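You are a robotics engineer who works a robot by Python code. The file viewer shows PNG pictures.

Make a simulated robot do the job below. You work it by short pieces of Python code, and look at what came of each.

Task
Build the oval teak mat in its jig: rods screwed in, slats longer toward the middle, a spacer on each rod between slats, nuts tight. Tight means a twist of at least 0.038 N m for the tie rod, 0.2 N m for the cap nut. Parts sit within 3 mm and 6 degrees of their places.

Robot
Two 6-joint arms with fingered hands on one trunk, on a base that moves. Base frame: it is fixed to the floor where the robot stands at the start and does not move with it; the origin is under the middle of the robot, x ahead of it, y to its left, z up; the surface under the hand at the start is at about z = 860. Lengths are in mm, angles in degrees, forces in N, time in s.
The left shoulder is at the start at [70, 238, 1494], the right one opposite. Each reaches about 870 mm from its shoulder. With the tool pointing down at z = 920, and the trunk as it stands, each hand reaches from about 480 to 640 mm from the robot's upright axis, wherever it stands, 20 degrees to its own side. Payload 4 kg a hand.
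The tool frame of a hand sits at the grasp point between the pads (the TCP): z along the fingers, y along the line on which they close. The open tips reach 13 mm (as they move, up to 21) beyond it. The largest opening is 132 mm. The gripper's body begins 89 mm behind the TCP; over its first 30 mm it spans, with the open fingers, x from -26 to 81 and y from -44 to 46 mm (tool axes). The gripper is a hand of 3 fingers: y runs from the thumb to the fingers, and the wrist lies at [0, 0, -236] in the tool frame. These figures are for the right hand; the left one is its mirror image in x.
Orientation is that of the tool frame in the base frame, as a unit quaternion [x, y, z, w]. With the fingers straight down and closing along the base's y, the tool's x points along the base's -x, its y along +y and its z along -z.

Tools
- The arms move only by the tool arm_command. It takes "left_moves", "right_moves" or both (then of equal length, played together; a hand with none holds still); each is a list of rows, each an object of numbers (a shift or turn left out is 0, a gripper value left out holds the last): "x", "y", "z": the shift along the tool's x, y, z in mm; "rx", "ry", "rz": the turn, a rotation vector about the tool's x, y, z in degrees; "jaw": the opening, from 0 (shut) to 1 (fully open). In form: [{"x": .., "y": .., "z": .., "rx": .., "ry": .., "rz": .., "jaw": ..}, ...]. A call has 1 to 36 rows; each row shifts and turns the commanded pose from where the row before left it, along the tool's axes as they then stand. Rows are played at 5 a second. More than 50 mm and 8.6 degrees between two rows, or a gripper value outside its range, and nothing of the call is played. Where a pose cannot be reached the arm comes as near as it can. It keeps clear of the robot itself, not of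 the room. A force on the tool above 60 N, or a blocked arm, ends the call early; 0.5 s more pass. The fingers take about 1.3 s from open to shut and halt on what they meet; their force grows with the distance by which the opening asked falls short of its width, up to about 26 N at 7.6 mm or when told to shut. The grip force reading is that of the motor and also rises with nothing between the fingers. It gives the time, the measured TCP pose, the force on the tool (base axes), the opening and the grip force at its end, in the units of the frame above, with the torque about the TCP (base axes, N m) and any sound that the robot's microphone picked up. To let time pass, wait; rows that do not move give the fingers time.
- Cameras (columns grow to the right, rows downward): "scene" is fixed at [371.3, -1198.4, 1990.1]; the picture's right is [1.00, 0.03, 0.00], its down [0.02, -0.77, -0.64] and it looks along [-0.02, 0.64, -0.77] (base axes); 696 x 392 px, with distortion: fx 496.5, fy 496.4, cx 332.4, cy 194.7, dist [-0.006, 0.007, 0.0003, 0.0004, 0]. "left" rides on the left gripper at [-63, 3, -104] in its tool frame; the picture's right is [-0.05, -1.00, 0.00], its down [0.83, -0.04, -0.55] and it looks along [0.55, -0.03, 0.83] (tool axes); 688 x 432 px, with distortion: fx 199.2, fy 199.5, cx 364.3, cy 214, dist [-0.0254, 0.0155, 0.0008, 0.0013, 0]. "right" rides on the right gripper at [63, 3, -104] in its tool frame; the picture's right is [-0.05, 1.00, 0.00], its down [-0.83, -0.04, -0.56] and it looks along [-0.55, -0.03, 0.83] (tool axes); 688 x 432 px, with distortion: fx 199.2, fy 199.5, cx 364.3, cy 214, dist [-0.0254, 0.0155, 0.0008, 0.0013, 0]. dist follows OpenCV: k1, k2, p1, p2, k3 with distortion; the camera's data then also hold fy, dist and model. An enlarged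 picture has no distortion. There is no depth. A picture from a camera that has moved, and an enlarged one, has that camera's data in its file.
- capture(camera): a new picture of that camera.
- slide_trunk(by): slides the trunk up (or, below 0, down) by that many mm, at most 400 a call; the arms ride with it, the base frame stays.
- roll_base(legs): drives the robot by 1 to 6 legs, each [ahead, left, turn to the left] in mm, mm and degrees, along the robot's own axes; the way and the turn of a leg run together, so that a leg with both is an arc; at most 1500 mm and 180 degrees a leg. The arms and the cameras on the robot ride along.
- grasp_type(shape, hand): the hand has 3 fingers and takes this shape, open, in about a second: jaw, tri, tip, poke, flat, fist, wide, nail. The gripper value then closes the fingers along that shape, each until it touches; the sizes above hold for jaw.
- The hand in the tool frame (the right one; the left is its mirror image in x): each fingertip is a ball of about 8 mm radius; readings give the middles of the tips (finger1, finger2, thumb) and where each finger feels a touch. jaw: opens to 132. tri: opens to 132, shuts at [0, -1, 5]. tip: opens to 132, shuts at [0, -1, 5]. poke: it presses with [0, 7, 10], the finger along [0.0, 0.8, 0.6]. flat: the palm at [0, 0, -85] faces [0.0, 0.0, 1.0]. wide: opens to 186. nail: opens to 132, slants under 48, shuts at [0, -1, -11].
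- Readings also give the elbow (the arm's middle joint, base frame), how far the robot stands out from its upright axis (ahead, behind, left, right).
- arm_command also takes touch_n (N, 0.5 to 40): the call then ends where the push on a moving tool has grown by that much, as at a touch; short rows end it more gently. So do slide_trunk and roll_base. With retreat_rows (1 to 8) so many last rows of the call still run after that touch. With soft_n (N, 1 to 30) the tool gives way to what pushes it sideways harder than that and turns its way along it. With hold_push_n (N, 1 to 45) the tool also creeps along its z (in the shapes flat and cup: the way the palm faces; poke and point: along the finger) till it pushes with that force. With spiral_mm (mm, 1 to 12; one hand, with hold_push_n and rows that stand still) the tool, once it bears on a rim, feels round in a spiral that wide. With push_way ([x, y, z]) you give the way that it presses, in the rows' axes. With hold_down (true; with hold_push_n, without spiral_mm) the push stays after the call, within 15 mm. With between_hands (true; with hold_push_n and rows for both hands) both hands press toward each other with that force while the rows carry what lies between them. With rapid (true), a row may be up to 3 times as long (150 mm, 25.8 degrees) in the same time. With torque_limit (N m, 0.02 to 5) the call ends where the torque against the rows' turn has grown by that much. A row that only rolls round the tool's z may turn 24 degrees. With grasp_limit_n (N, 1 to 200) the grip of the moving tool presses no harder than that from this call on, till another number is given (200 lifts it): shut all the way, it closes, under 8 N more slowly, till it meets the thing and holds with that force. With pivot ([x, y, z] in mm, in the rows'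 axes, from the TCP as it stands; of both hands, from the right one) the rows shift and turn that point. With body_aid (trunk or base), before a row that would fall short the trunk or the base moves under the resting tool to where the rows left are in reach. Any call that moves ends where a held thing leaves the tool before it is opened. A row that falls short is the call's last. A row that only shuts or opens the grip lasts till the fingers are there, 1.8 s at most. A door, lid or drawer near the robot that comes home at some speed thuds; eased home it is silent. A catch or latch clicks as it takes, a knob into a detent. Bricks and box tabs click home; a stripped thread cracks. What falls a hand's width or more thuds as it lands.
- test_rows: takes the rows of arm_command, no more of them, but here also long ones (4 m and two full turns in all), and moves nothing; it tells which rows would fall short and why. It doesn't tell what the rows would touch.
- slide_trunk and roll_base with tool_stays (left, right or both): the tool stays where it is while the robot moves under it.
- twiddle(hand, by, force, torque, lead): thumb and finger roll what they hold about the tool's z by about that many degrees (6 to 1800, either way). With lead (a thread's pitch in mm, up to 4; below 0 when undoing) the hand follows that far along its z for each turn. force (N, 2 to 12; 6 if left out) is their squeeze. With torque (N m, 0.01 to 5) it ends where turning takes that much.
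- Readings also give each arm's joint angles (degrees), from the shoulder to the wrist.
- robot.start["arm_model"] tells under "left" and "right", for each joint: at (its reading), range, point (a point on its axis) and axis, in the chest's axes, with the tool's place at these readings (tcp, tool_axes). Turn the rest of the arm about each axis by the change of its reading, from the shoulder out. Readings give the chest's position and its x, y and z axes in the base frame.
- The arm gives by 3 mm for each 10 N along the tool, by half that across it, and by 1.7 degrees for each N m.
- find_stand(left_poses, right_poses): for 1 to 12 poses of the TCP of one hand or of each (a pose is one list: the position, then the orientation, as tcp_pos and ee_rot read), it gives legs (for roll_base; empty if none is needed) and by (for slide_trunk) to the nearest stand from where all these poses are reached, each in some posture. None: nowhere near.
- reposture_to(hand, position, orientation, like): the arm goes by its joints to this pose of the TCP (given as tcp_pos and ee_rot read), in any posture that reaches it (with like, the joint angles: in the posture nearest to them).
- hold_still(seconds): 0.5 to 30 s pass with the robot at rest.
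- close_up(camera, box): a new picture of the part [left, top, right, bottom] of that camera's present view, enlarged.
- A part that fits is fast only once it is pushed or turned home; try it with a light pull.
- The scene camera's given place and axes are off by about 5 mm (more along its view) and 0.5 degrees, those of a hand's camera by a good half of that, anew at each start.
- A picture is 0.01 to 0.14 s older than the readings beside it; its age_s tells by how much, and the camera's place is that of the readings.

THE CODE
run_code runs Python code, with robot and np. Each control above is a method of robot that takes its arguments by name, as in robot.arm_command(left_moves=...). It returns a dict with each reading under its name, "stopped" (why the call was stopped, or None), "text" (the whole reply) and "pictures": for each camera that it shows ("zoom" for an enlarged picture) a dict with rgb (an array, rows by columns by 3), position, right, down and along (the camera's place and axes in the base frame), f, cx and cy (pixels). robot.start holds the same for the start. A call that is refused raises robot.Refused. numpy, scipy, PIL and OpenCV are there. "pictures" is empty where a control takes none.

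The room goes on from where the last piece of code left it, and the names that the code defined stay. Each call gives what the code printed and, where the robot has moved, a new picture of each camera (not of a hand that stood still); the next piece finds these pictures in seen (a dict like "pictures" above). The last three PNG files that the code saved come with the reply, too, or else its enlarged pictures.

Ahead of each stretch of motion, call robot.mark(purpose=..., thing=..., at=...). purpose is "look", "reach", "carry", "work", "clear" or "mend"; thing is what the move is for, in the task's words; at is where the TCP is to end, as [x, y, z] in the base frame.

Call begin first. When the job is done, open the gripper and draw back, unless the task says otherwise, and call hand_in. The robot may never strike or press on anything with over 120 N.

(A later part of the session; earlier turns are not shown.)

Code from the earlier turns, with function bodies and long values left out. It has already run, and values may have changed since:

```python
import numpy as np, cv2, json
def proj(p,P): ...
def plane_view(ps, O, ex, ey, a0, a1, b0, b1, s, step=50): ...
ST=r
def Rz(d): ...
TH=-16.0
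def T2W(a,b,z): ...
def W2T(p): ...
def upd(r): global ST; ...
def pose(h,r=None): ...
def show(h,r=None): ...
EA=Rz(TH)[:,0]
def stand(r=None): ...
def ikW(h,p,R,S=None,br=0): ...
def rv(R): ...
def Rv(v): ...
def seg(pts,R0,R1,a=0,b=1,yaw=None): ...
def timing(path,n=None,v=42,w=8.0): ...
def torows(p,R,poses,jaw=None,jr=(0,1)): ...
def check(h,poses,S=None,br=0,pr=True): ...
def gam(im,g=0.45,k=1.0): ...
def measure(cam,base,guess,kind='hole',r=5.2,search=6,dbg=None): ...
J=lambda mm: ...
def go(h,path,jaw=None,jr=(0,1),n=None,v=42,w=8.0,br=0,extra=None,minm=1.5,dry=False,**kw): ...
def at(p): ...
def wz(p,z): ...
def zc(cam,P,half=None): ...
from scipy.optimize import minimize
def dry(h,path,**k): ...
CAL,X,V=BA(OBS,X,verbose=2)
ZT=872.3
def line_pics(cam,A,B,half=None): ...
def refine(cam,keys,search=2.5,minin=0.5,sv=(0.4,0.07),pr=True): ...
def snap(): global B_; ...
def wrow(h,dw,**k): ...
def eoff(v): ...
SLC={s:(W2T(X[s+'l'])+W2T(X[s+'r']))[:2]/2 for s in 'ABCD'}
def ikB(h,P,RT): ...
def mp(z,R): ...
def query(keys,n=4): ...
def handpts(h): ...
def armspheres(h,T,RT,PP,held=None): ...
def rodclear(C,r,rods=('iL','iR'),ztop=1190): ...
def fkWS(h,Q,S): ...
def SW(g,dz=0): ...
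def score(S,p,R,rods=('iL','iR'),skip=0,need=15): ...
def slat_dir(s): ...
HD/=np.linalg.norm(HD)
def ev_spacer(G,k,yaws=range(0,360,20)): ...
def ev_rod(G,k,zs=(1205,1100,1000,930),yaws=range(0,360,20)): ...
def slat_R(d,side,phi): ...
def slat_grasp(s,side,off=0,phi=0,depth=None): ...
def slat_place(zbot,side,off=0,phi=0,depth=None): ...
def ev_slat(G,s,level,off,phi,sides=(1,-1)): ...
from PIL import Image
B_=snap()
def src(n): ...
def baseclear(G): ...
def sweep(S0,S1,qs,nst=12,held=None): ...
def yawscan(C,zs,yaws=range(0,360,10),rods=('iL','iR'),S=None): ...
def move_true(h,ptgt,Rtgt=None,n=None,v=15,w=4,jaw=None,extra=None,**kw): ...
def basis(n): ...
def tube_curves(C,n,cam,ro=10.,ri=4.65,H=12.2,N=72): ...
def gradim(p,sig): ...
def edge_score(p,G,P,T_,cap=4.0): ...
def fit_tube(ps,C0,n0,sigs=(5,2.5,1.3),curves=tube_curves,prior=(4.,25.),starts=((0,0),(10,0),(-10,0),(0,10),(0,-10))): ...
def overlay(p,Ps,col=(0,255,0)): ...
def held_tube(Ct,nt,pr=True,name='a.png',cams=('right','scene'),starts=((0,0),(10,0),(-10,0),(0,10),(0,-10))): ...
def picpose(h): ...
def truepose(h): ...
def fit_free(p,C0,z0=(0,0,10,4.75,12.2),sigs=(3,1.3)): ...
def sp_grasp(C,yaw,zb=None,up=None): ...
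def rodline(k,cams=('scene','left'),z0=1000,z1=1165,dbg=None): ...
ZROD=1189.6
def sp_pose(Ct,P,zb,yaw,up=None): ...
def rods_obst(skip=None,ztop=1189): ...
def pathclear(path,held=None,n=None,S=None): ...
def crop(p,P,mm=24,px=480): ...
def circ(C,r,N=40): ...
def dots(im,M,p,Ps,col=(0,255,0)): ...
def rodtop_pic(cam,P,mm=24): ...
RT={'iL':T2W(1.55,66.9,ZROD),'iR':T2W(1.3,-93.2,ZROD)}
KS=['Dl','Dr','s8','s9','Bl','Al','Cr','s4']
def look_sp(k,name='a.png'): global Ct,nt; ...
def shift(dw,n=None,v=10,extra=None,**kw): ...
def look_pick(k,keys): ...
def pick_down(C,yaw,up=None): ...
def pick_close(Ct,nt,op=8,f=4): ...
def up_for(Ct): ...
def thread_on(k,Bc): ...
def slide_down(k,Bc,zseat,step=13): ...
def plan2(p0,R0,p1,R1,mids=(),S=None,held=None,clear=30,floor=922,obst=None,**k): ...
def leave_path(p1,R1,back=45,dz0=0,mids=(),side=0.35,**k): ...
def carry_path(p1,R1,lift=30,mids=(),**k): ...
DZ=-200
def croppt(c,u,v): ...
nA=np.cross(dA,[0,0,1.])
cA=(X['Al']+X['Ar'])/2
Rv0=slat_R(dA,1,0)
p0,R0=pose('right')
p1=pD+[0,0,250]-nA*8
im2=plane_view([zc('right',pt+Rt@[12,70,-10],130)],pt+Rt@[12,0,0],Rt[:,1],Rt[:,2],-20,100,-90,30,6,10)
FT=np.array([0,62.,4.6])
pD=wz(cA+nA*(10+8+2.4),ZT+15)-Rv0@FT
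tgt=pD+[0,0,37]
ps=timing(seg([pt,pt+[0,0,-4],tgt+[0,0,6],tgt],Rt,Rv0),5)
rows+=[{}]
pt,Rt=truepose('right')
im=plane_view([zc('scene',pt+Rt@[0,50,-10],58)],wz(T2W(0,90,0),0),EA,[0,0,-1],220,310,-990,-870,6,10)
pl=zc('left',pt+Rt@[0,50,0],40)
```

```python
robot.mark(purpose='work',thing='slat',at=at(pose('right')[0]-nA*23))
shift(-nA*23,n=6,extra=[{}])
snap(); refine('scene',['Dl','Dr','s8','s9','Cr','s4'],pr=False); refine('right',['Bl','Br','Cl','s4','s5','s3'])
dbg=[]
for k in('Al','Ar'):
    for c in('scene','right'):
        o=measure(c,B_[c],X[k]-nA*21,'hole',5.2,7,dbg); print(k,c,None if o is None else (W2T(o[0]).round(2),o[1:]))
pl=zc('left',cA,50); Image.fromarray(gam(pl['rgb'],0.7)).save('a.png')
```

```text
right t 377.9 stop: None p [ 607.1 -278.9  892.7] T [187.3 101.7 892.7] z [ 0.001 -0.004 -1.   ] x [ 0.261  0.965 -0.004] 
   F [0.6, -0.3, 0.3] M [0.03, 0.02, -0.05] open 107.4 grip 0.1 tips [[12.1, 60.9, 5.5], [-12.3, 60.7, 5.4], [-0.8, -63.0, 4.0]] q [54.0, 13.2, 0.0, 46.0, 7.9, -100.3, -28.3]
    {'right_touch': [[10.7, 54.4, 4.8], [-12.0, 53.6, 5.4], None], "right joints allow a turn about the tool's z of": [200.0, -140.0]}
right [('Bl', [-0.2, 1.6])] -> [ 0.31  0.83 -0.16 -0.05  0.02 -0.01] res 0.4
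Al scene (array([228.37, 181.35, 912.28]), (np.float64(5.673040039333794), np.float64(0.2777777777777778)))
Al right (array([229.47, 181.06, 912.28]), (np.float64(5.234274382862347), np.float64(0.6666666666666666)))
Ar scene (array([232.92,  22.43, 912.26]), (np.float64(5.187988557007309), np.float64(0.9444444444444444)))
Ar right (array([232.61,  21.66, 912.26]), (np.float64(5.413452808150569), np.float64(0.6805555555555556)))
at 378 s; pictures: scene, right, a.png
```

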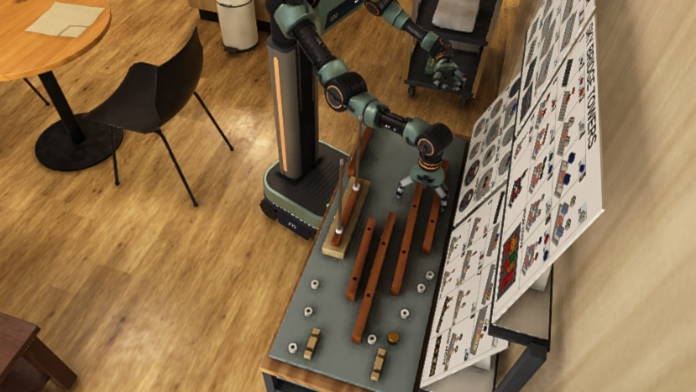

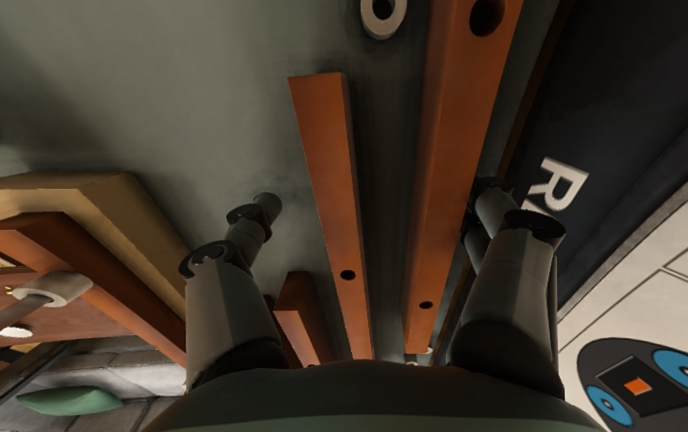

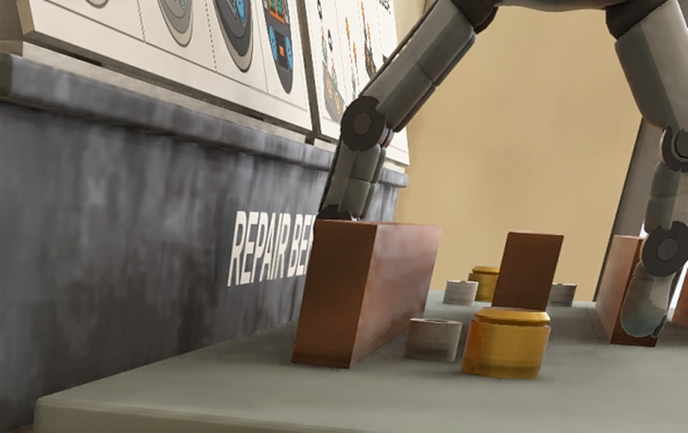

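```python
X['Al']=T2W(229.3,182.0,912.3); X['Ar']=T2W(232.8,22.2,912.3); SLC['A']=W2T((X['Al']+X['Ar'])/2)[:2]
PHI=9.; OFFS=16.
pA,RA=slat_grasp('A',1,OFFS,PHI,depth=12); print(W2T(pA),ikW('right',pA,RA))
pt,Rt=truepose('right'); pa=pt+[0,0,43]+nA*2; hov=pA+[0,0,29]
ps1=[(pt+(pa-pt)*t,Rt) for t in(0.22,0.62,1.0)]
ps2=timing(seg([pa,pa+[0,0,6],hov+[0,0,12],hov],Rt,RA,a=0.3,b=1.0),7)
for p,R in ps1+ps2: print(W2T(p).round(), W2T(p+R@[0,-21,4.5]).round())
check('right',ps1+ps2)
rows=torows(pt,Rt,ps1+ps2); rows[3]['jaw']=J(25); rows+=[{}]
robot.mark(purpose='reach',thing='slat',at=at(pA))
r=upd(robot.arm_command(right_moves=rows)); show('right')
snap(); refine('scene',['Dl','Dr','s8','s9','Cr','s4'],pr=False); refine('right',['Bl','Br','Cl','s4','s5','s3','Ar','Al'])
pt,Rt=truepose('right'); print(W2T(pt),W2T(hov),(Rz(-TH)@rv(Rt@RA.T)).round(2))
for t in ST['right_fingertips']: print(W2T(pt+Rt@np.array(t)).round(1))
```

```text
[230.69656772  86.08842174 904.74459753] (array([ 60.25674989,  13.75122501,  34.82970994,  11.41628125, -88.1515978 , -30.48961554]), np.float64(8.414854969641553))
[189. 101. 902.] [168. 100. 897.]
[190. 101. 919.] [169. 100. 914.]
[190. 101. 935.] [169. 100. 931.]
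[194.  99. 938.] [173.  99. 934.]
[202.  96. 941.] [181.  96. 936.]
[212.  93. 941.] [192.  92. 936.]
[220.  90. 941.] [199.  90. 935.]
[226.  88. 939.] [205.  87. 932.]
[229.  87. 937.] [209.  86. 929.]
[231.  86. 934.] [211.  86. 926.]
right 10 rows; min margin 9.6 at 5 [ 63.  13.  37.   7. -99. -29.] max joint step 5.3 end [ 61.  14.  39.  11. -93. -30.]
right t 380.5 stop: None p [ 644.6 -304.4  933.9] T [230.4  87.5 933.9] z [ 0.149 -0.039 -0.988] x [ 0.252  0.968 -0.   ] 
   F [-0.5, 0.0, 0.5] M [-0.01, 0.03, 0.02] open 25.2 grip 0.1 tips [[11.7, 19.4, 5.4], [-12.0, 18.2, 4.8], [0.6, -21.4, 3.4]] q [59.8, 14.1, 0.0, 41.8, 11.5, -94.5, -29.6]
    {"right joints allow a turn about the tool's z of": [200.0, -140.0]}
right [('Br', [-0.5, 0.3]), ('s4', [-0.4, 0.2]), ('s5', [-0.5, 0.2]), ('Ar', [0.3, 0.5])] -> [-0.34  0.53  0.55  0.03  0.09 -0.12] res 2.5
[230.16319458  86.97265136 933.84107094] [230.69656772  86.08842174 933.74459753] [-0.01  0.24  0.29]
[249.8  99.2 931.5]
[249.2  75.5 931.9]
[209.5  87.  927.2]
at 380 s; pictures: scene, right, 2668_zoom.png, 2669_zoom.png, 2670_zoom.png
```

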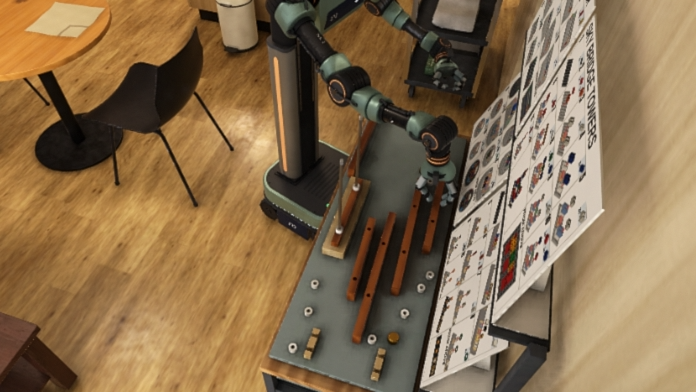

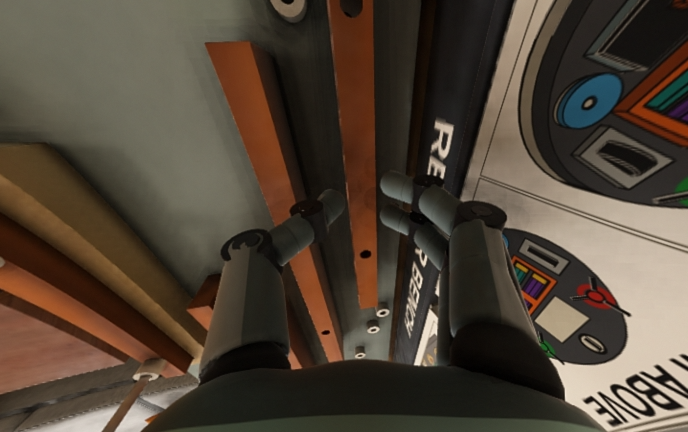

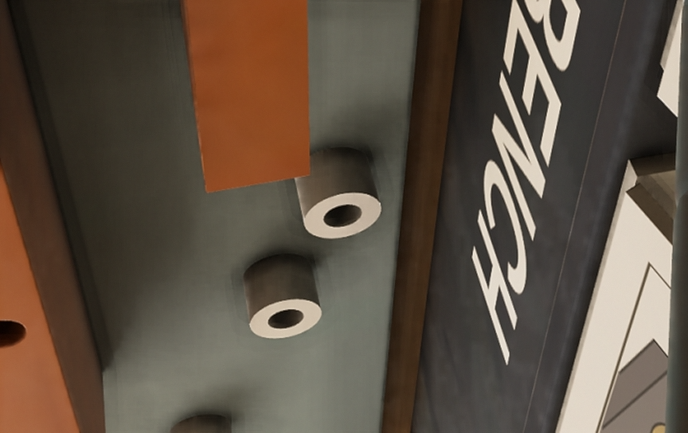

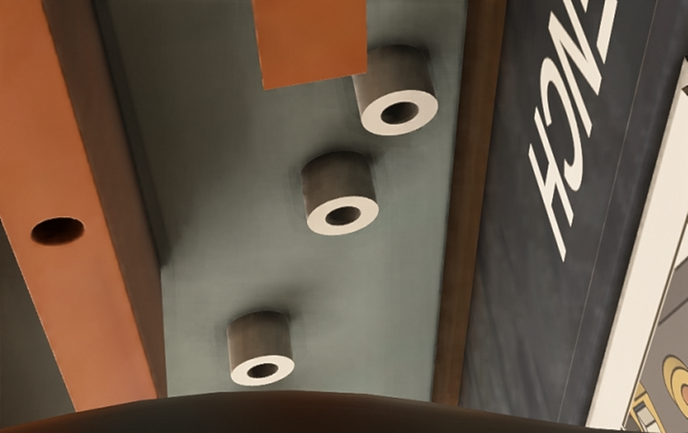

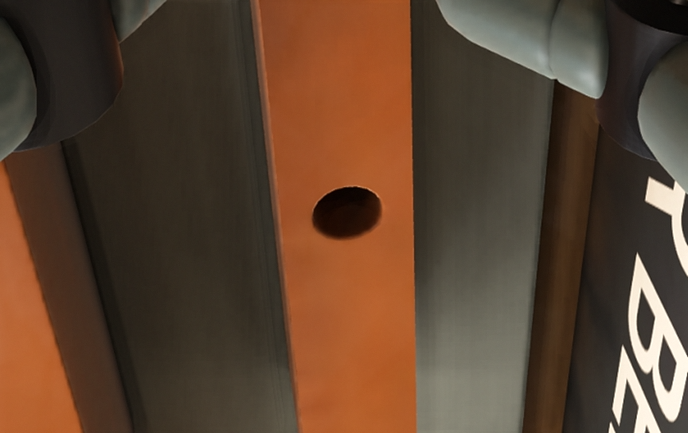

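```python
pt,Rt=truepose('right'); tgt=pA+nA*1.3; d=tgt-pt
rows=[wrow('right',[d[0],d[1],-4])]+[wrow('right',[0,0,(d[2]+4)*w]) for w in(0.3,0.3,0.25,0.15)]+[{}]
r=upd(robot.arm_command(right_moves=rows,touch_n=4)); show('right')
snap(); refine('scene',['Dl','Dr','s8','s9','Cr','s4'],pr=False); refine('right',['Bl','Br','Cl','s4','s5','s3','Ar','Al'])
pt,Rt=truepose('right'); print(W2T(pt),W2T(tgt),(Rz(-TH)@rv(Rt@RA.T)).round(2))
if r['stopped'] is None:
    r=upd(robot.arm_command(right_moves=[{'jaw':0.0},{},{}],grasp_limit_n=18)); show('right')
    snap(); pt,Rt=truepose('right')
    for t in ST['right_fingertips']: print(W2T(pt+Rt@np.array(t)).round(1))
    pl=zc('left',cA,50); Image.fromarray(gam(pl['rgb'],0.7)).save('a.png')
```

```text
right t 382.3 stop: None p [ 645.1 -306.4  904.9] T [231.4  85.7 904.9] z [ 0.144 -0.04  -0.989] x [ 0.252  0.968 -0.002] 
   F [-1.1, 0.3, 1.3] M [0.01, 0.01, 0.01] open 23.7 grip 0.1 tips [[11.4, 20.3, 4.7], [-12.3, 20.2, 5.7], [0.2, -22.1, 3.8]] q [60.0, 13.7, 0.0, 36.1, 11.2, -89.0, -30.4]
    {"right joints allow a turn about the tool's z of": [200.0, -140.0]}
right [('s4', [-0.8, -3.1]), ('s5', [-0.9, -3.2]), ('Ar', [0.1, -2.3])] -> [-0.36 -1.28  0.05  0.04  0.12 -0.19] res 2.2
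[232.11233352  85.08157882 904.3413164 ] [231.99628881  86.11534831 904.74459753] [-0.03  0.46  0.33]
right t 384.0 stop: None p [ 645.1 -307.2  904.4] T [231.7  84.9 904.4] z [ 0.144 -0.04  -0.989] x [ 0.252  0.968 -0.002] 
   F [-0.5, -0.2, -1.0] M [-0.02, -0.04, 0.02] open 14.8 grip 17.9 tips [[11.9, 15.4, 5.3], [-11.8, 15.6, 4.7], [0.1, -16.9, 3.7]] q [60.0, 13.7, 0.0, 36.3, 11.2, -89.2, -30.4]
    {'left_mean force': [0.03, 0.12, 0.09], 'right_mean force': [0.06, 0.2, 0.11], 'right_touch': [[11.7, 9.8, 4.6], [-11.8, 10.2, 3.6], [0.0, -10.6, 4.6]], "right joints allow a turn about the tool's z of": [200.0, -140.0]}
[248.   96.7 901.9]
[248.6  73.  902.6]
[216.1  84.1 898.6]
at 384 s; pictures: scene, right, a.png
```

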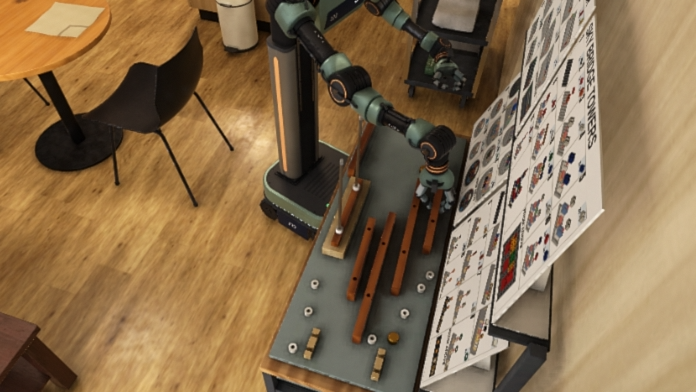

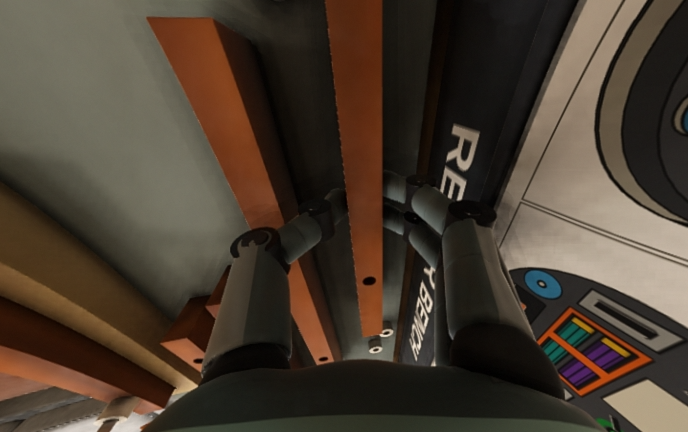

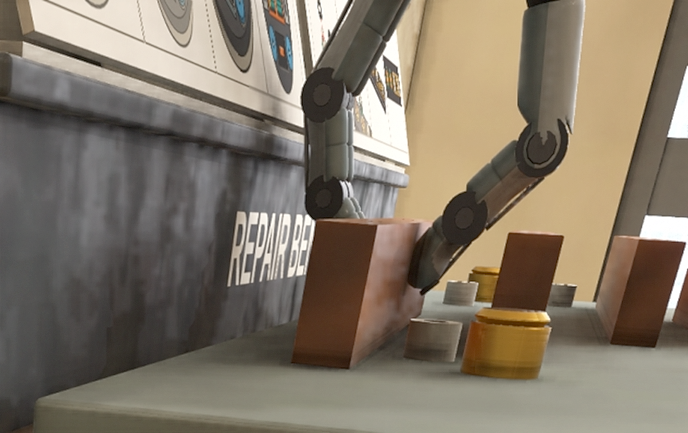

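```python
def slat_curves(C,Rm,cam,L=328.,W=20.,H=40.,rh=5.2,ds=4.):
    ex,ey,ez=Rm.T; P=[];T_=[]; v=Rm.T@(cam-C)
    vis={('x',1):v[0]>L/2,('x',-1):v[0]<-L/2,('y',1):v[1]>W/2,('y',-1):v[1]<-W/2,('z',1):v[2]>0,('z',-1):v[2]<-H}
    zz={1:0.,-1:-H}
    def ln(a,b,n):
        t=np.linspace(0.03,0.97,n)[:,None]; a=np.array(a);b=np.array(b); P.append(a+(b-a)*t); T_.append(np.tile((b-a)/np.linalg.norm(b-a),(n,1)))
    for s in(1,-1):
        for t in(1,-1):
            if vis[('y',s)] or vis[('z',t)]: ln([-L/2,s*W/2,zz[t]],[L/2,s*W/2,zz[t]],int(L/ds))
            if vis[('x',s)] or vis[('z',t)]: ln([s*L/2,-W/2,zz[t]],[s*L/2,W/2,zz[t]],12)
            if vis[('x',s)] or vis[('y',t)]: ln([s*L/2,t*W/2,0],[s*L/2,t*W/2,-H],16)
    th=np.linspace(0,2*np.pi,40,endpoint=False)
    for t in(1,-1):
        if vis[('z',t)]:
            for s in(1,-1): P.append(np.c_[s*80+rh*np.cos(th),rh*np.sin(th),0*th+zz[t]]); T_.append(np.c_[-np.sin(th),np.cos(th),0*th])
    return C+np.concatenate(P)@Rm.T,np.concatenate(T_)@Rm.T
def inpic(p,P,m=4):
    uv,dz=proj(p,P); h,w=p['rgb'].shape[:2]; return (dz>20)&(uv[:,0]>m)&(uv[:,0]<w-m)&(uv[:,1]>m)&(uv[:,1]<h-m)
def fit_slat(C0,R0,L,cams=('scene','right'),sigs=(7,3.5,1.6),name='a.png',pr=True):
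    ps=[]
    for c in cams: ps+=line_pics(c,C0-R0[:,0]*L/2-R0[:,2]*10,C0+R0[:,0]*L/2-R0[:,2]*10,70 if c=='right' else None)
    z=np.zeros(6); mk=lambda z:(C0+R0@z[:3],R0@Rv(z[3:]*[2,0.5,0.5]))
    for s in sigs:
        GG=[gradim(p,s) for p in ps]; Cc,Rc=mk(z); base=[]
        for p in ps:
            P,T_=slat_curves(Cc,Rc,p['position'],L); k=inpic(p,P,10); base.append(((P[k]-Cc)@Rc,T_[k]@Rc))
        def f(z):
            C,Rm=mk(z); return -sum(edge_score(p,G,C+b[0]@Rm.T,b[1]@Rm.T).sum() for p,G,b in zip(ps,GG,base) if len(b[0]))/sum(len(b[0]) for b in base)
        o=minimize(f,z,method='Powell',options=dict(xtol=.01,ftol=1e-5,maxfev=900,direc=np.eye(6)*0.1*s),bounds=None) if False else minimize(f,z,method='Nelder-Mead',options=dict(xatol=.01,fatol=1e-5,maxfev=900,initial_simplex=z+np.vstack([np.zeros(6),0.2*s*np.eye(6)]))); z=o.x
    C,Rm=mk(z)
    if pr: print('slat top centre',W2T(C).round(2),'turn (about a,b,z)',(Rz(-TH)@rv(Rm@np.column_stack([HD,np.cross([0,0,1.],HD),[0,0,1.]]).T)).round(2),'moved',z.round(2),'sc %.2f'%-o.fun,len(ps))
    if name:
        ims=[cv2.resize(overlay(p,(lambda P:P[inpic(p,P)])(slat_curves(C,Rm,p['position'],L)[0])),(516,324)) for p in ps[:9]]
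        while len(ims)%3: ims.append(ims[0]*0)
        Image.fromarray(np.vstack([np.hstack(ims[i:i+3]) for i in range(0,len(ims),3)])).save(name)
    return C,Rm
def slat_frame(d): return np.column_stack([d,np.cross([0,0,1.],d),[0,0,1.]])
refine('right',['s4','s5','Br'],pr=False); pt,Rt=truepose('right'); cA=(X['Al']+X['Ar'])/2+nA*0.8
SCt=Rt.T@(cA-pt); SRt=Rt.T@slat_frame(slat_dir('A'))
robot.mark(purpose='carry',thing='slat',at=at(slat_place(928.7,1,OFFS,PHI,12)[0]))
r=upd(robot.slide_trunk(by=232)); show('right'); print(stand())
snap(); refine('scene',['Dl','Dr','s8','s9','Cr','s4'],pr=False); refine('right',['Bl','Br','Cl','Dl','Dr','Cr','s8','s9','s3'])
pt,Rt=truepose('right'); C,Rm=fit_slat(pt+Rt@SCt,Rt@SRt,328); SCt=Rt.T@(C-pt); SRt=Rt.T@Rm; print(SCt,SRt.round(3))
```

```text
right t 387.4 stop: None p [ 646.2 -305.6 1136.5] T [ 232.3   86.8 1136.5] z [ 0.145 -0.041 -0.989] x [ 0.252  0.968 -0.003] 
   F [0.4, -0.3, -2.1] M [-0.02, 0.01, -0.03] open 15.1 grip 18.4 tips [[11.9, 15.4, 5.3], [-11.8, 15.6, 4.7], [0.1, -16.9, 3.7]] q [59.8, 13.7, 0.0, 37.2, 11.2, -90.0, -30.2]
    {'right_touch': [[11.9, 9.0, 5.6], [-11.1, 8.8, 3.1], [0.7, -11.4, 5.1]]}
[269.2 390.7 -34.1  -4.8]
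right [('Bl', [-0.6, -1.2]), ('Dl', [-0.6, -1.2]), ('Dr', [-0.8, -1.6]), ('Cr', [-0.8, -1.6]), ('s3', [-0.5, -1.3])] -> [ 0.38 -0.44 -0.61  0.09  0.03  0.01] res 0.5
slat top centre [ 232.4   102.81 1143.59] turn (about a,b,z) [-1.87 -1.57  0.94] moved [-0.69 -0.06 -0.33 -0.82  3.75 -0.4 ] sc 2.82 9
[16.89019651  0.57364422 -7.13047748] [[ 0.999  0.006  0.033]
 [ 0.002 -0.992  0.123]
 [ 0.033 -0.123 -0.992]]
at 387 s; pictures: scene, right, left, a.png
```

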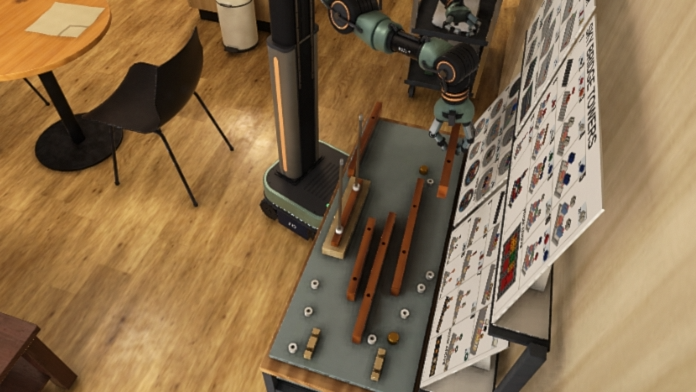

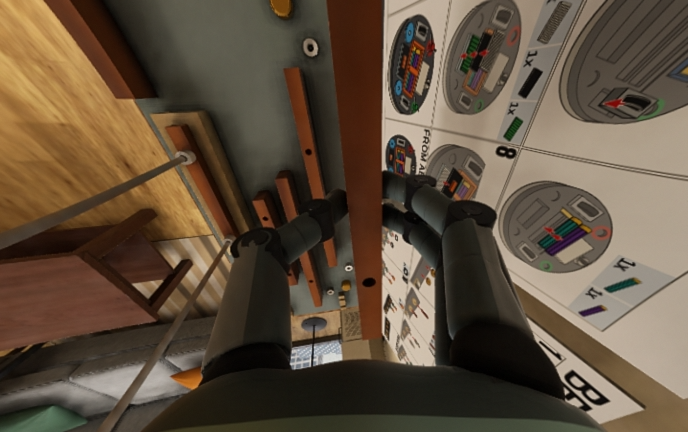

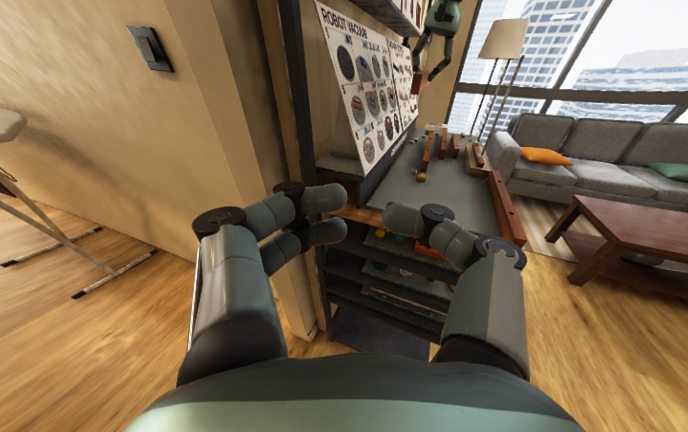

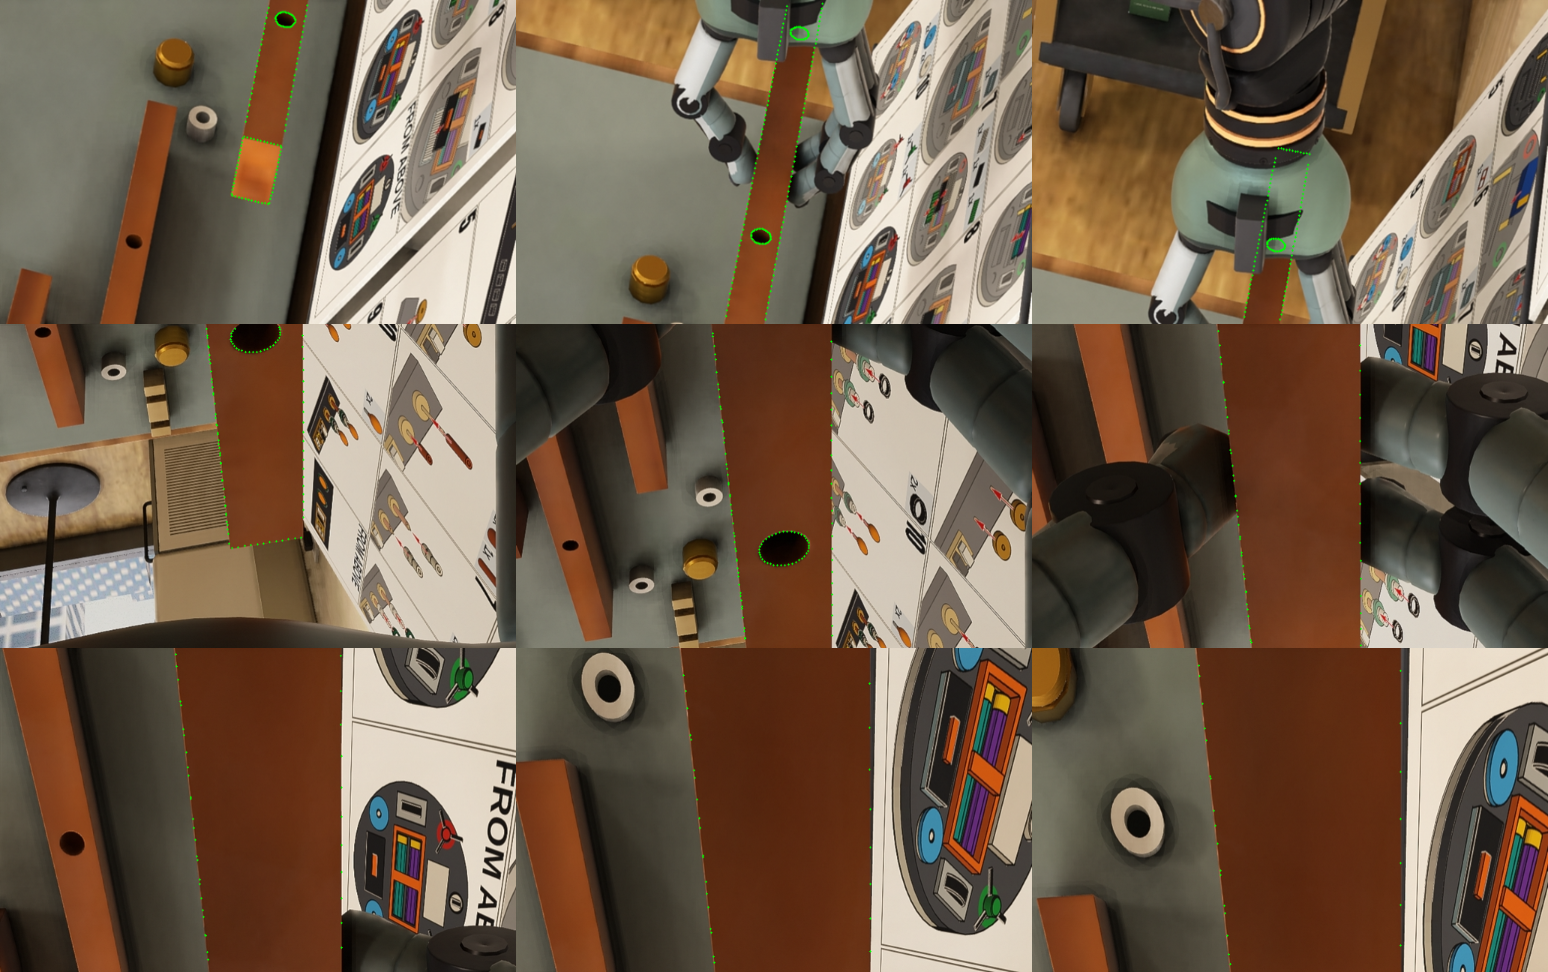

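```python
HCt=(RT['iL']+RT['iR'])/2; HDt=(RT['iL']-RT['iR'])/np.linalg.norm(RT['iL']-RT['iR'])
def slat_tool(zb,side=1):
    Rm=slat_frame(HDt*side); R=Rm@SRt.T; return wz(HCt,zb+40)-R@SCt,R
def held_slat(L): return np.array([np.r_[SCt+SRt@[x,0,-20],22.5] for x in np.linspace(-L/2+10,L/2-10,15)])
for z in np.linspace(ZROD+12,928.7,6):
    sc,q,cl=score(stand()[None],*slat_tool(z),need=0); print(round(z),sc.round(1),q.round(),cl.round())
p1,R1=slat_tool(ZROD+12); HS=held_slat(328)
path=carry_path(p1,R1,lift=0.01,mids=[T2W(150,50,1240)],held=HS,clear=20,ends=(0.08,0.85)); ps=pathclear(path,HS); dry('right',path)
for p,R in ps: print(W2T(p+R@(SCt+SRt@[-164,0,-40])).round(),W2T(p+R@(SCt+SRt@[164,0,-40])).round())
```

```text
1202 [3.4] [[  36.   51.   77.   50. -112.  -27.]] [60.]
1147 [10.2] [[  30.   49.   75.   50. -105.  -29.]] [44.]
1092 [16.7] [[ 27.  47.  71.  47. -98. -31.]] [32.]
1038 [10.9] [[ 25.  43.  66.  44. -92. -34.]] [12.]
983 [10.9] [[ 25.  39.  57.  41. -85. -39.]] [12.]
929 [10.9] [[ 29.  35.  45.  37. -76. -44.]] [12.]
   plan len 299 rot 16 floor 99.0 back 44 obst 23.3 zmax 1257 m 3.4 cost 7.1
   plan len 299 rot 16 floor 99.0 back 44 obst 23.3 zmax 1257 m 3.4 cost 7.1
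right 10 rows; min margin 3.4 at 9 [  36.   51.   77.   50. -112.  -27.] max joint step 10.0 end [  36.   51.   77.   50. -112.  -27.]
rod clear [147. 127. 102.  83.  77.  70.  54.  32.  14.   6.]
tcp [[222, 80, 1145], [171, 54, 1177], [117, 25, 1217], [62, -4, 1254], [10, -27, 1242]]
every row is in reach
[ 225.  -67. 1115.] [ 220.  260. 1110.]
[ 202.  -79. 1128.] [ 197.  249. 1126.]
[ 173.  -94. 1149.] [ 169.  234. 1140.]
[ 144. -109. 1170.] [ 143.  219. 1156.]
[ 118. -123. 1192.] [ 119.  204. 1176.]
[  92. -137. 1210.] [  94.  191. 1199.]
[  64. -151. 1223.] [  65.  177. 1221.]
[  31. -166. 1220.] [  32.  162. 1225.]
[  10. -174. 1209.] [  11.  154. 1211.]
[   1. -177. 1202.] [   2.  151. 1202.]
at 387 s; pictures: scene
```

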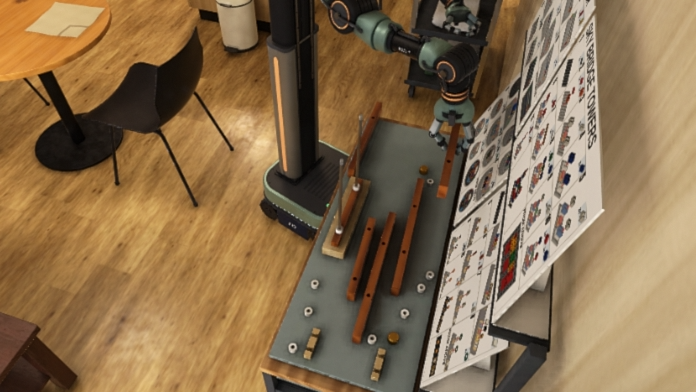

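```python
go('right',path,v=32,extra=[{}])
KS=['Dl','Dr','s8','s9','Cr','Cl','s4','s6']; KH=['s8','s9','s10','Dr','Cr','Br','s6','s7','s4','Dl','Cl','Bl']
def look_slat(L,name='a.png',cams=('scene','right')):
    global SCt,SRt
    snap(); refine('scene',KS,pr=False); refine('right',KH,pr=False)
    pt,Rt=truepose('right'); C,Rm=fit_slat(pt+Rt@SCt,Rt@SRt,L,cams=cams,sigs=(5,2.8,1.5),name=name); SCt=Rt.T@(C-pt); SRt=Rt.T@Rm
    s=np.sign(Rm[:,0]@HDt)
    for k,x in(('iL',80*s),('iR',-80*s)): print('  ',k,'hole bottom - rod top',(Rz(-TH)@(C+Rm@[x,0,-40]-RT[k])).round(2),'hole top',(Rz(-TH)@(C+Rm@[x,0,0]-RT[k])).round(2))
    print('   in tool',SCt.round(2),rv(SRt@np.diag([1,-1,-1])).round(2)); return C,Rm
C,Rm=look_slat(328)
```

```text
right 12 rows; min margin 3.4 at 11 [  36.   51.   77.   50. -112.  -27.] max joint step 8.1 end [  36.   51.   77.   50. -112.  -27.]
right t 390.9 stop: None p [ 391.3 -356.1 1233.7] T [   1.2  -32.  1233.7] z [ 0.131  0.002 -0.991] x [0.269 0.963 0.037] 
   F [-0.4, 0.9, -1.1] M [-0.03, 0.04, 0.01] open 15.1 grip 17.5 tips [[11.9, 15.4, 5.3], [-11.8, 15.6, 4.7], [0.1, -16.9, 3.7]] q [35.3, 51.7, 0.0, 77.3, 51.7, -111.4, -27.2]
    {'right_touch': [[11.2, 8.9, 5.0], [-11.1, 8.9, 3.8], [0.2, -11.4, 4.9]], "right joints allow a turn about the tool's z of": [200.0, -140.0]}
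   err [-0.6 -2.2 -0.2] [ 0.27 -0.17  0.14]
slat top centre [   1.29  -15.35 1241.46] turn (about a,b,z) [ 0.2  -1.58  0.22] moved [-0.13  0.22 -0.08 -0.67  0.17  0.47] sc 2.54 9
   iL hole bottom - rod top [ 0.38 -2.1  12.15] hole top [-0.72 -2.25 52.13]
   iR hole bottom - rod top [ 1.55 -2.   11.59] hole top [ 0.44 -2.15 51.58]
   in tool [16.75  0.35 -7.09] [ 5.74 -1.96 -0.03]
at 391 s; pictures: scene, right, a.png
```

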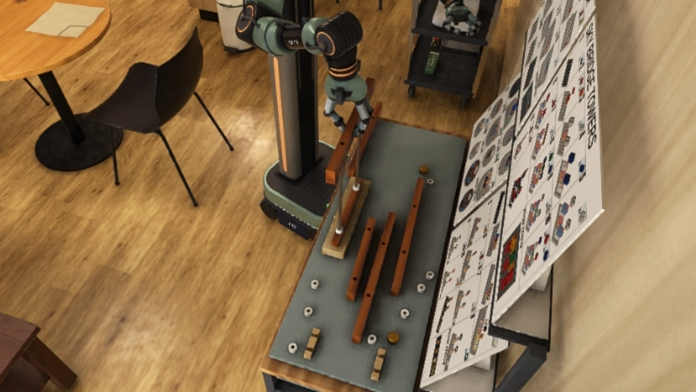

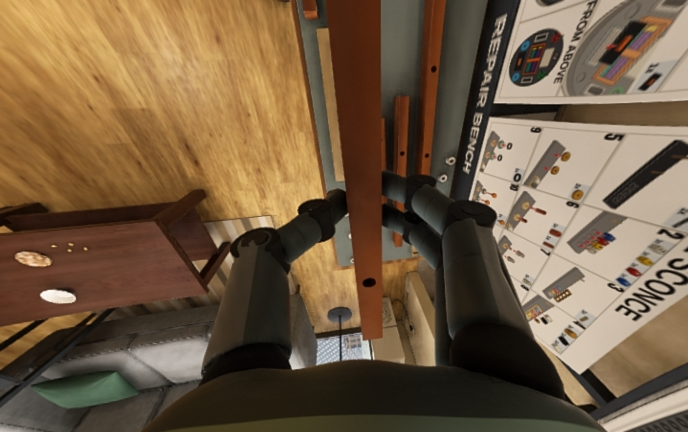

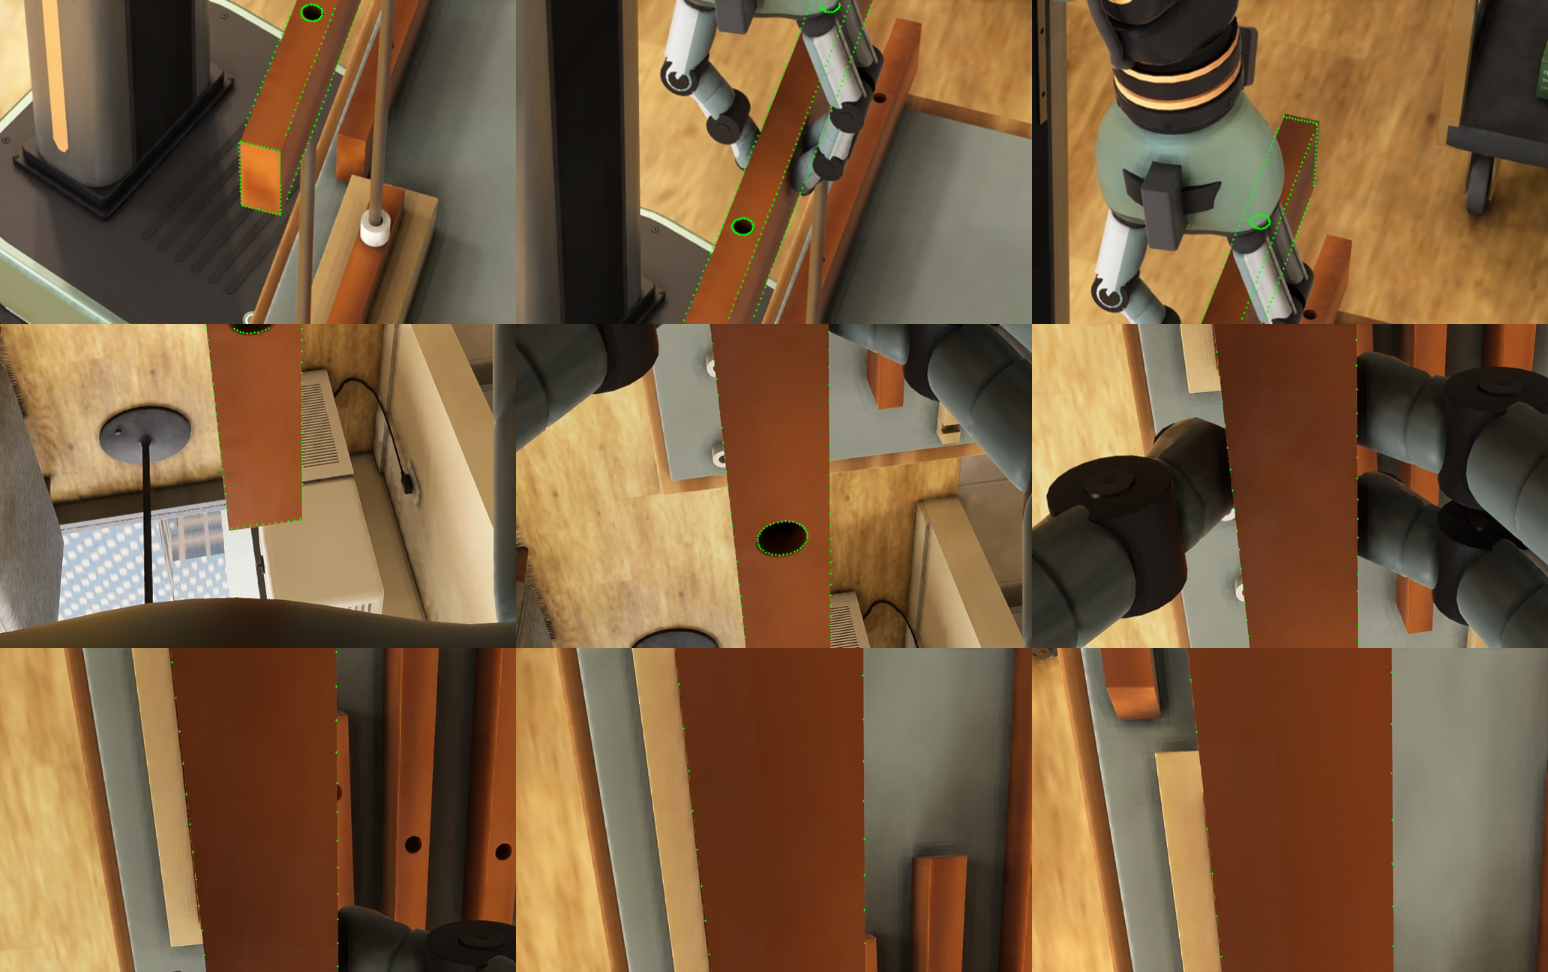

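```python
def slat_to(C,Rm,zb,gain=(1,1,1),kxy=1.0):
    """tool pose that brings the slat's bottom centre onto the rods' middle at height zb"""
    pt,Rt=truepose('right'); s=np.sign(Rm[:,0]@HDt); w=Rz(-TH)@rv(slat_frame(HDt*s)@Rm.T); D=Rv(Rz(TH)@(w*gain))
    Bc=C-40*Rm[:,2]; Bt=wz(Bc+(HCt-Bc)*kxy,zb); return Bt+D@(pt-Bc),D@Rt
p1,R1=slat_to(C,Rm,ZROD+3.5,gain=(1,0.7,1)); print(ikW('right',p1,R1))
move_true('right',p1,R1,n=3,extra=[{}])
C,Rm=look_slat(328,name=None)
```

```text
(array([  35.51138734,   50.02309547,   75.97628157,   49.08645452, -111.54820423,  -27.79819528]), np.float64(3.4517957739804928))
right 3 rows; min margin 3.5 at 2 [  36.   50.   76.   49. -112.  -28.] max joint step 0.7 end [  36.   50.   76.   49. -112.  -28.]
right t 391.9 stop: None p [ 391.9 -355.1 1224.2] T [   1.5  -30.9 1224.2] z [ 0.114  0.001 -0.993] x [0.276 0.961 0.033] 
   F [0.0, 0.4, -0.9] M [-0.04, 0.04, -0.02] open 15.1 grip 18.0 tips [[11.9, 15.4, 5.3], [-11.8, 15.6, 4.7], [0.1, -16.9, 3.7]] q [34.7, 50.9, 0.0, 77.4, 50.3, -111.4, -26.8]
    {'right_touch': [[12.0, 8.2, 4.0], [-10.7, 9.2, 3.6], [-0.3, -11.0, 4.6]], "right joints allow a turn about the tool's z of": [200.0, -140.0]}
slat top centre [   1.17  -13.36 1232.8 ] turn (about a,b,z) [-0.1   0.   -0.33] moved [ 0.61 -0.04  0.23  0.25  0.31 -0.06] sc 2.59 9
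   iL hole bottom - rod top [-0.08 -0.33  3.06] hole top [-0.07 -0.26 43.06]
   iR hole bottom - rod top [-0.45 -0.22  3.33] hole top [-0.44 -0.16 43.33]
   in tool [17.37  0.41 -7.29] [ 6.24 -2.12 -0.  ]
at 392 s; pictures: scene, right, 2787_zoom.png, 2788_zoom.png, 2789_zoom.png
```

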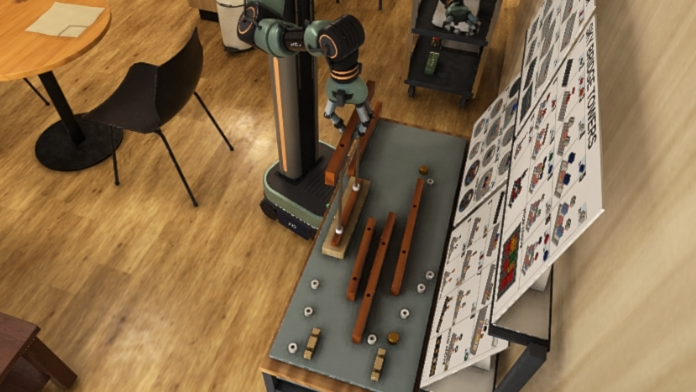

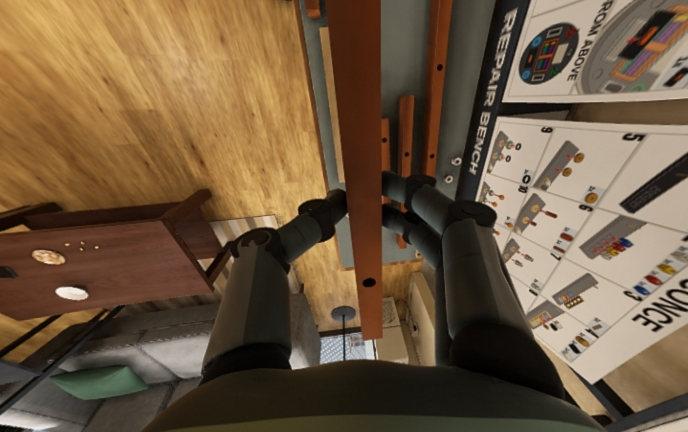

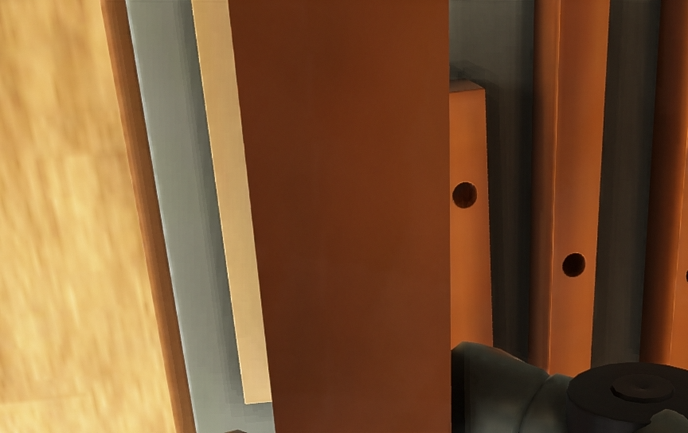

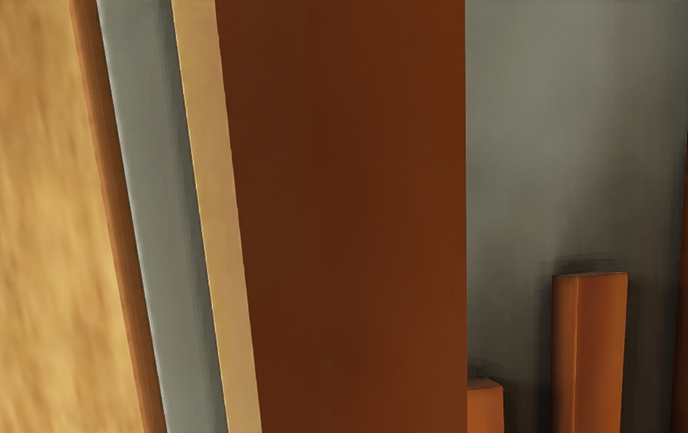

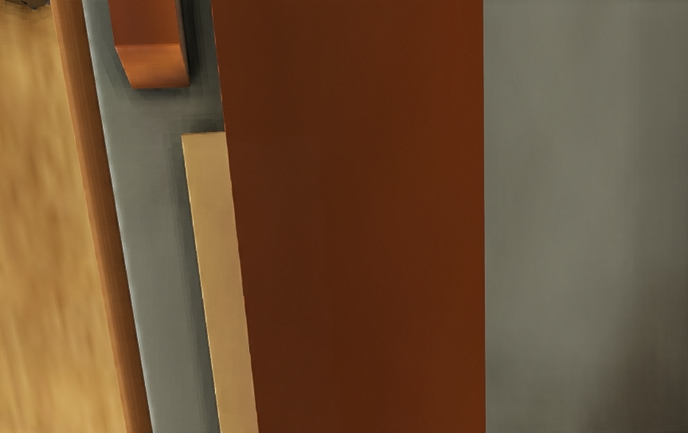

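```python
def tiny(cam='scene',P=None,half=60,name='a.png'):
    Image.fromarray(zc(cam,P,half)['rgb']).save(name)
Bc=C-40*Rm[:,2]; e=HCt-Bc
rows=[wrow('right',[e[0]*0.7,e[1]*0.7,-1.5])]+[wrow('right',[0,0,-d]) for d in(2,3,4,5,5,5,5,5,5,5,4)]
r=upd(robot.arm_command(right_moves=rows,touch_n=4)); show('right')
C,Rm=look_slat(328,name=None)
Image.fromarray(np.hstack([cv2.resize(zc(c,P_,h)['rgb'],(688,400)) for c,P_,h in(('scene',HCt,70),('left',HCt,50))])).save('a.png')
```

```text
right t 394.7 stop: None p [ 392.4 -352.8 1175.7] T [   1.3  -28.5 1175.7] z [ 0.116  0.002 -0.993] x [0.276 0.961 0.034] 
   F [0.0, -0.4, -1.9] M [-0.06, 0.03, 0.02] open 15.1 grip 18.2 tips [[11.9, 15.4, 5.3], [-11.8, 15.6, 4.7], [0.1, -16.9, 3.7]] q [29.8, 49.4, 0.0, 75.9, 49.4, -105.4, -27.8]
    {'right_touch': [[11.7, 9.3, 3.8], [-11.9, 8.7, 4.4], [0.9, -11.1, 5.2]], "right joints allow a turn about the tool's z of": [200.0, -140.0]}
slat top centre [   1.95  -12.57 1182.87] turn (about a,b,z) [-0.23 -0.08 -0.34] moved [-0.75 -0.01 -0.62 -0.05  0.17 -0.08] sc 2.40 9
   iL hole bottom - rod top [  0.79   0.37 -47.04] hole top [ 0.74  0.52 -7.04]
   iR hole bottom - rod top [  0.38   0.47 -46.42] hole top [ 0.32  0.63 -6.42]
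   in tool [16.6   0.35 -6.71] [ 6.13 -2.21  0.03]
at 395 s; pictures: scene, right, a.png
```

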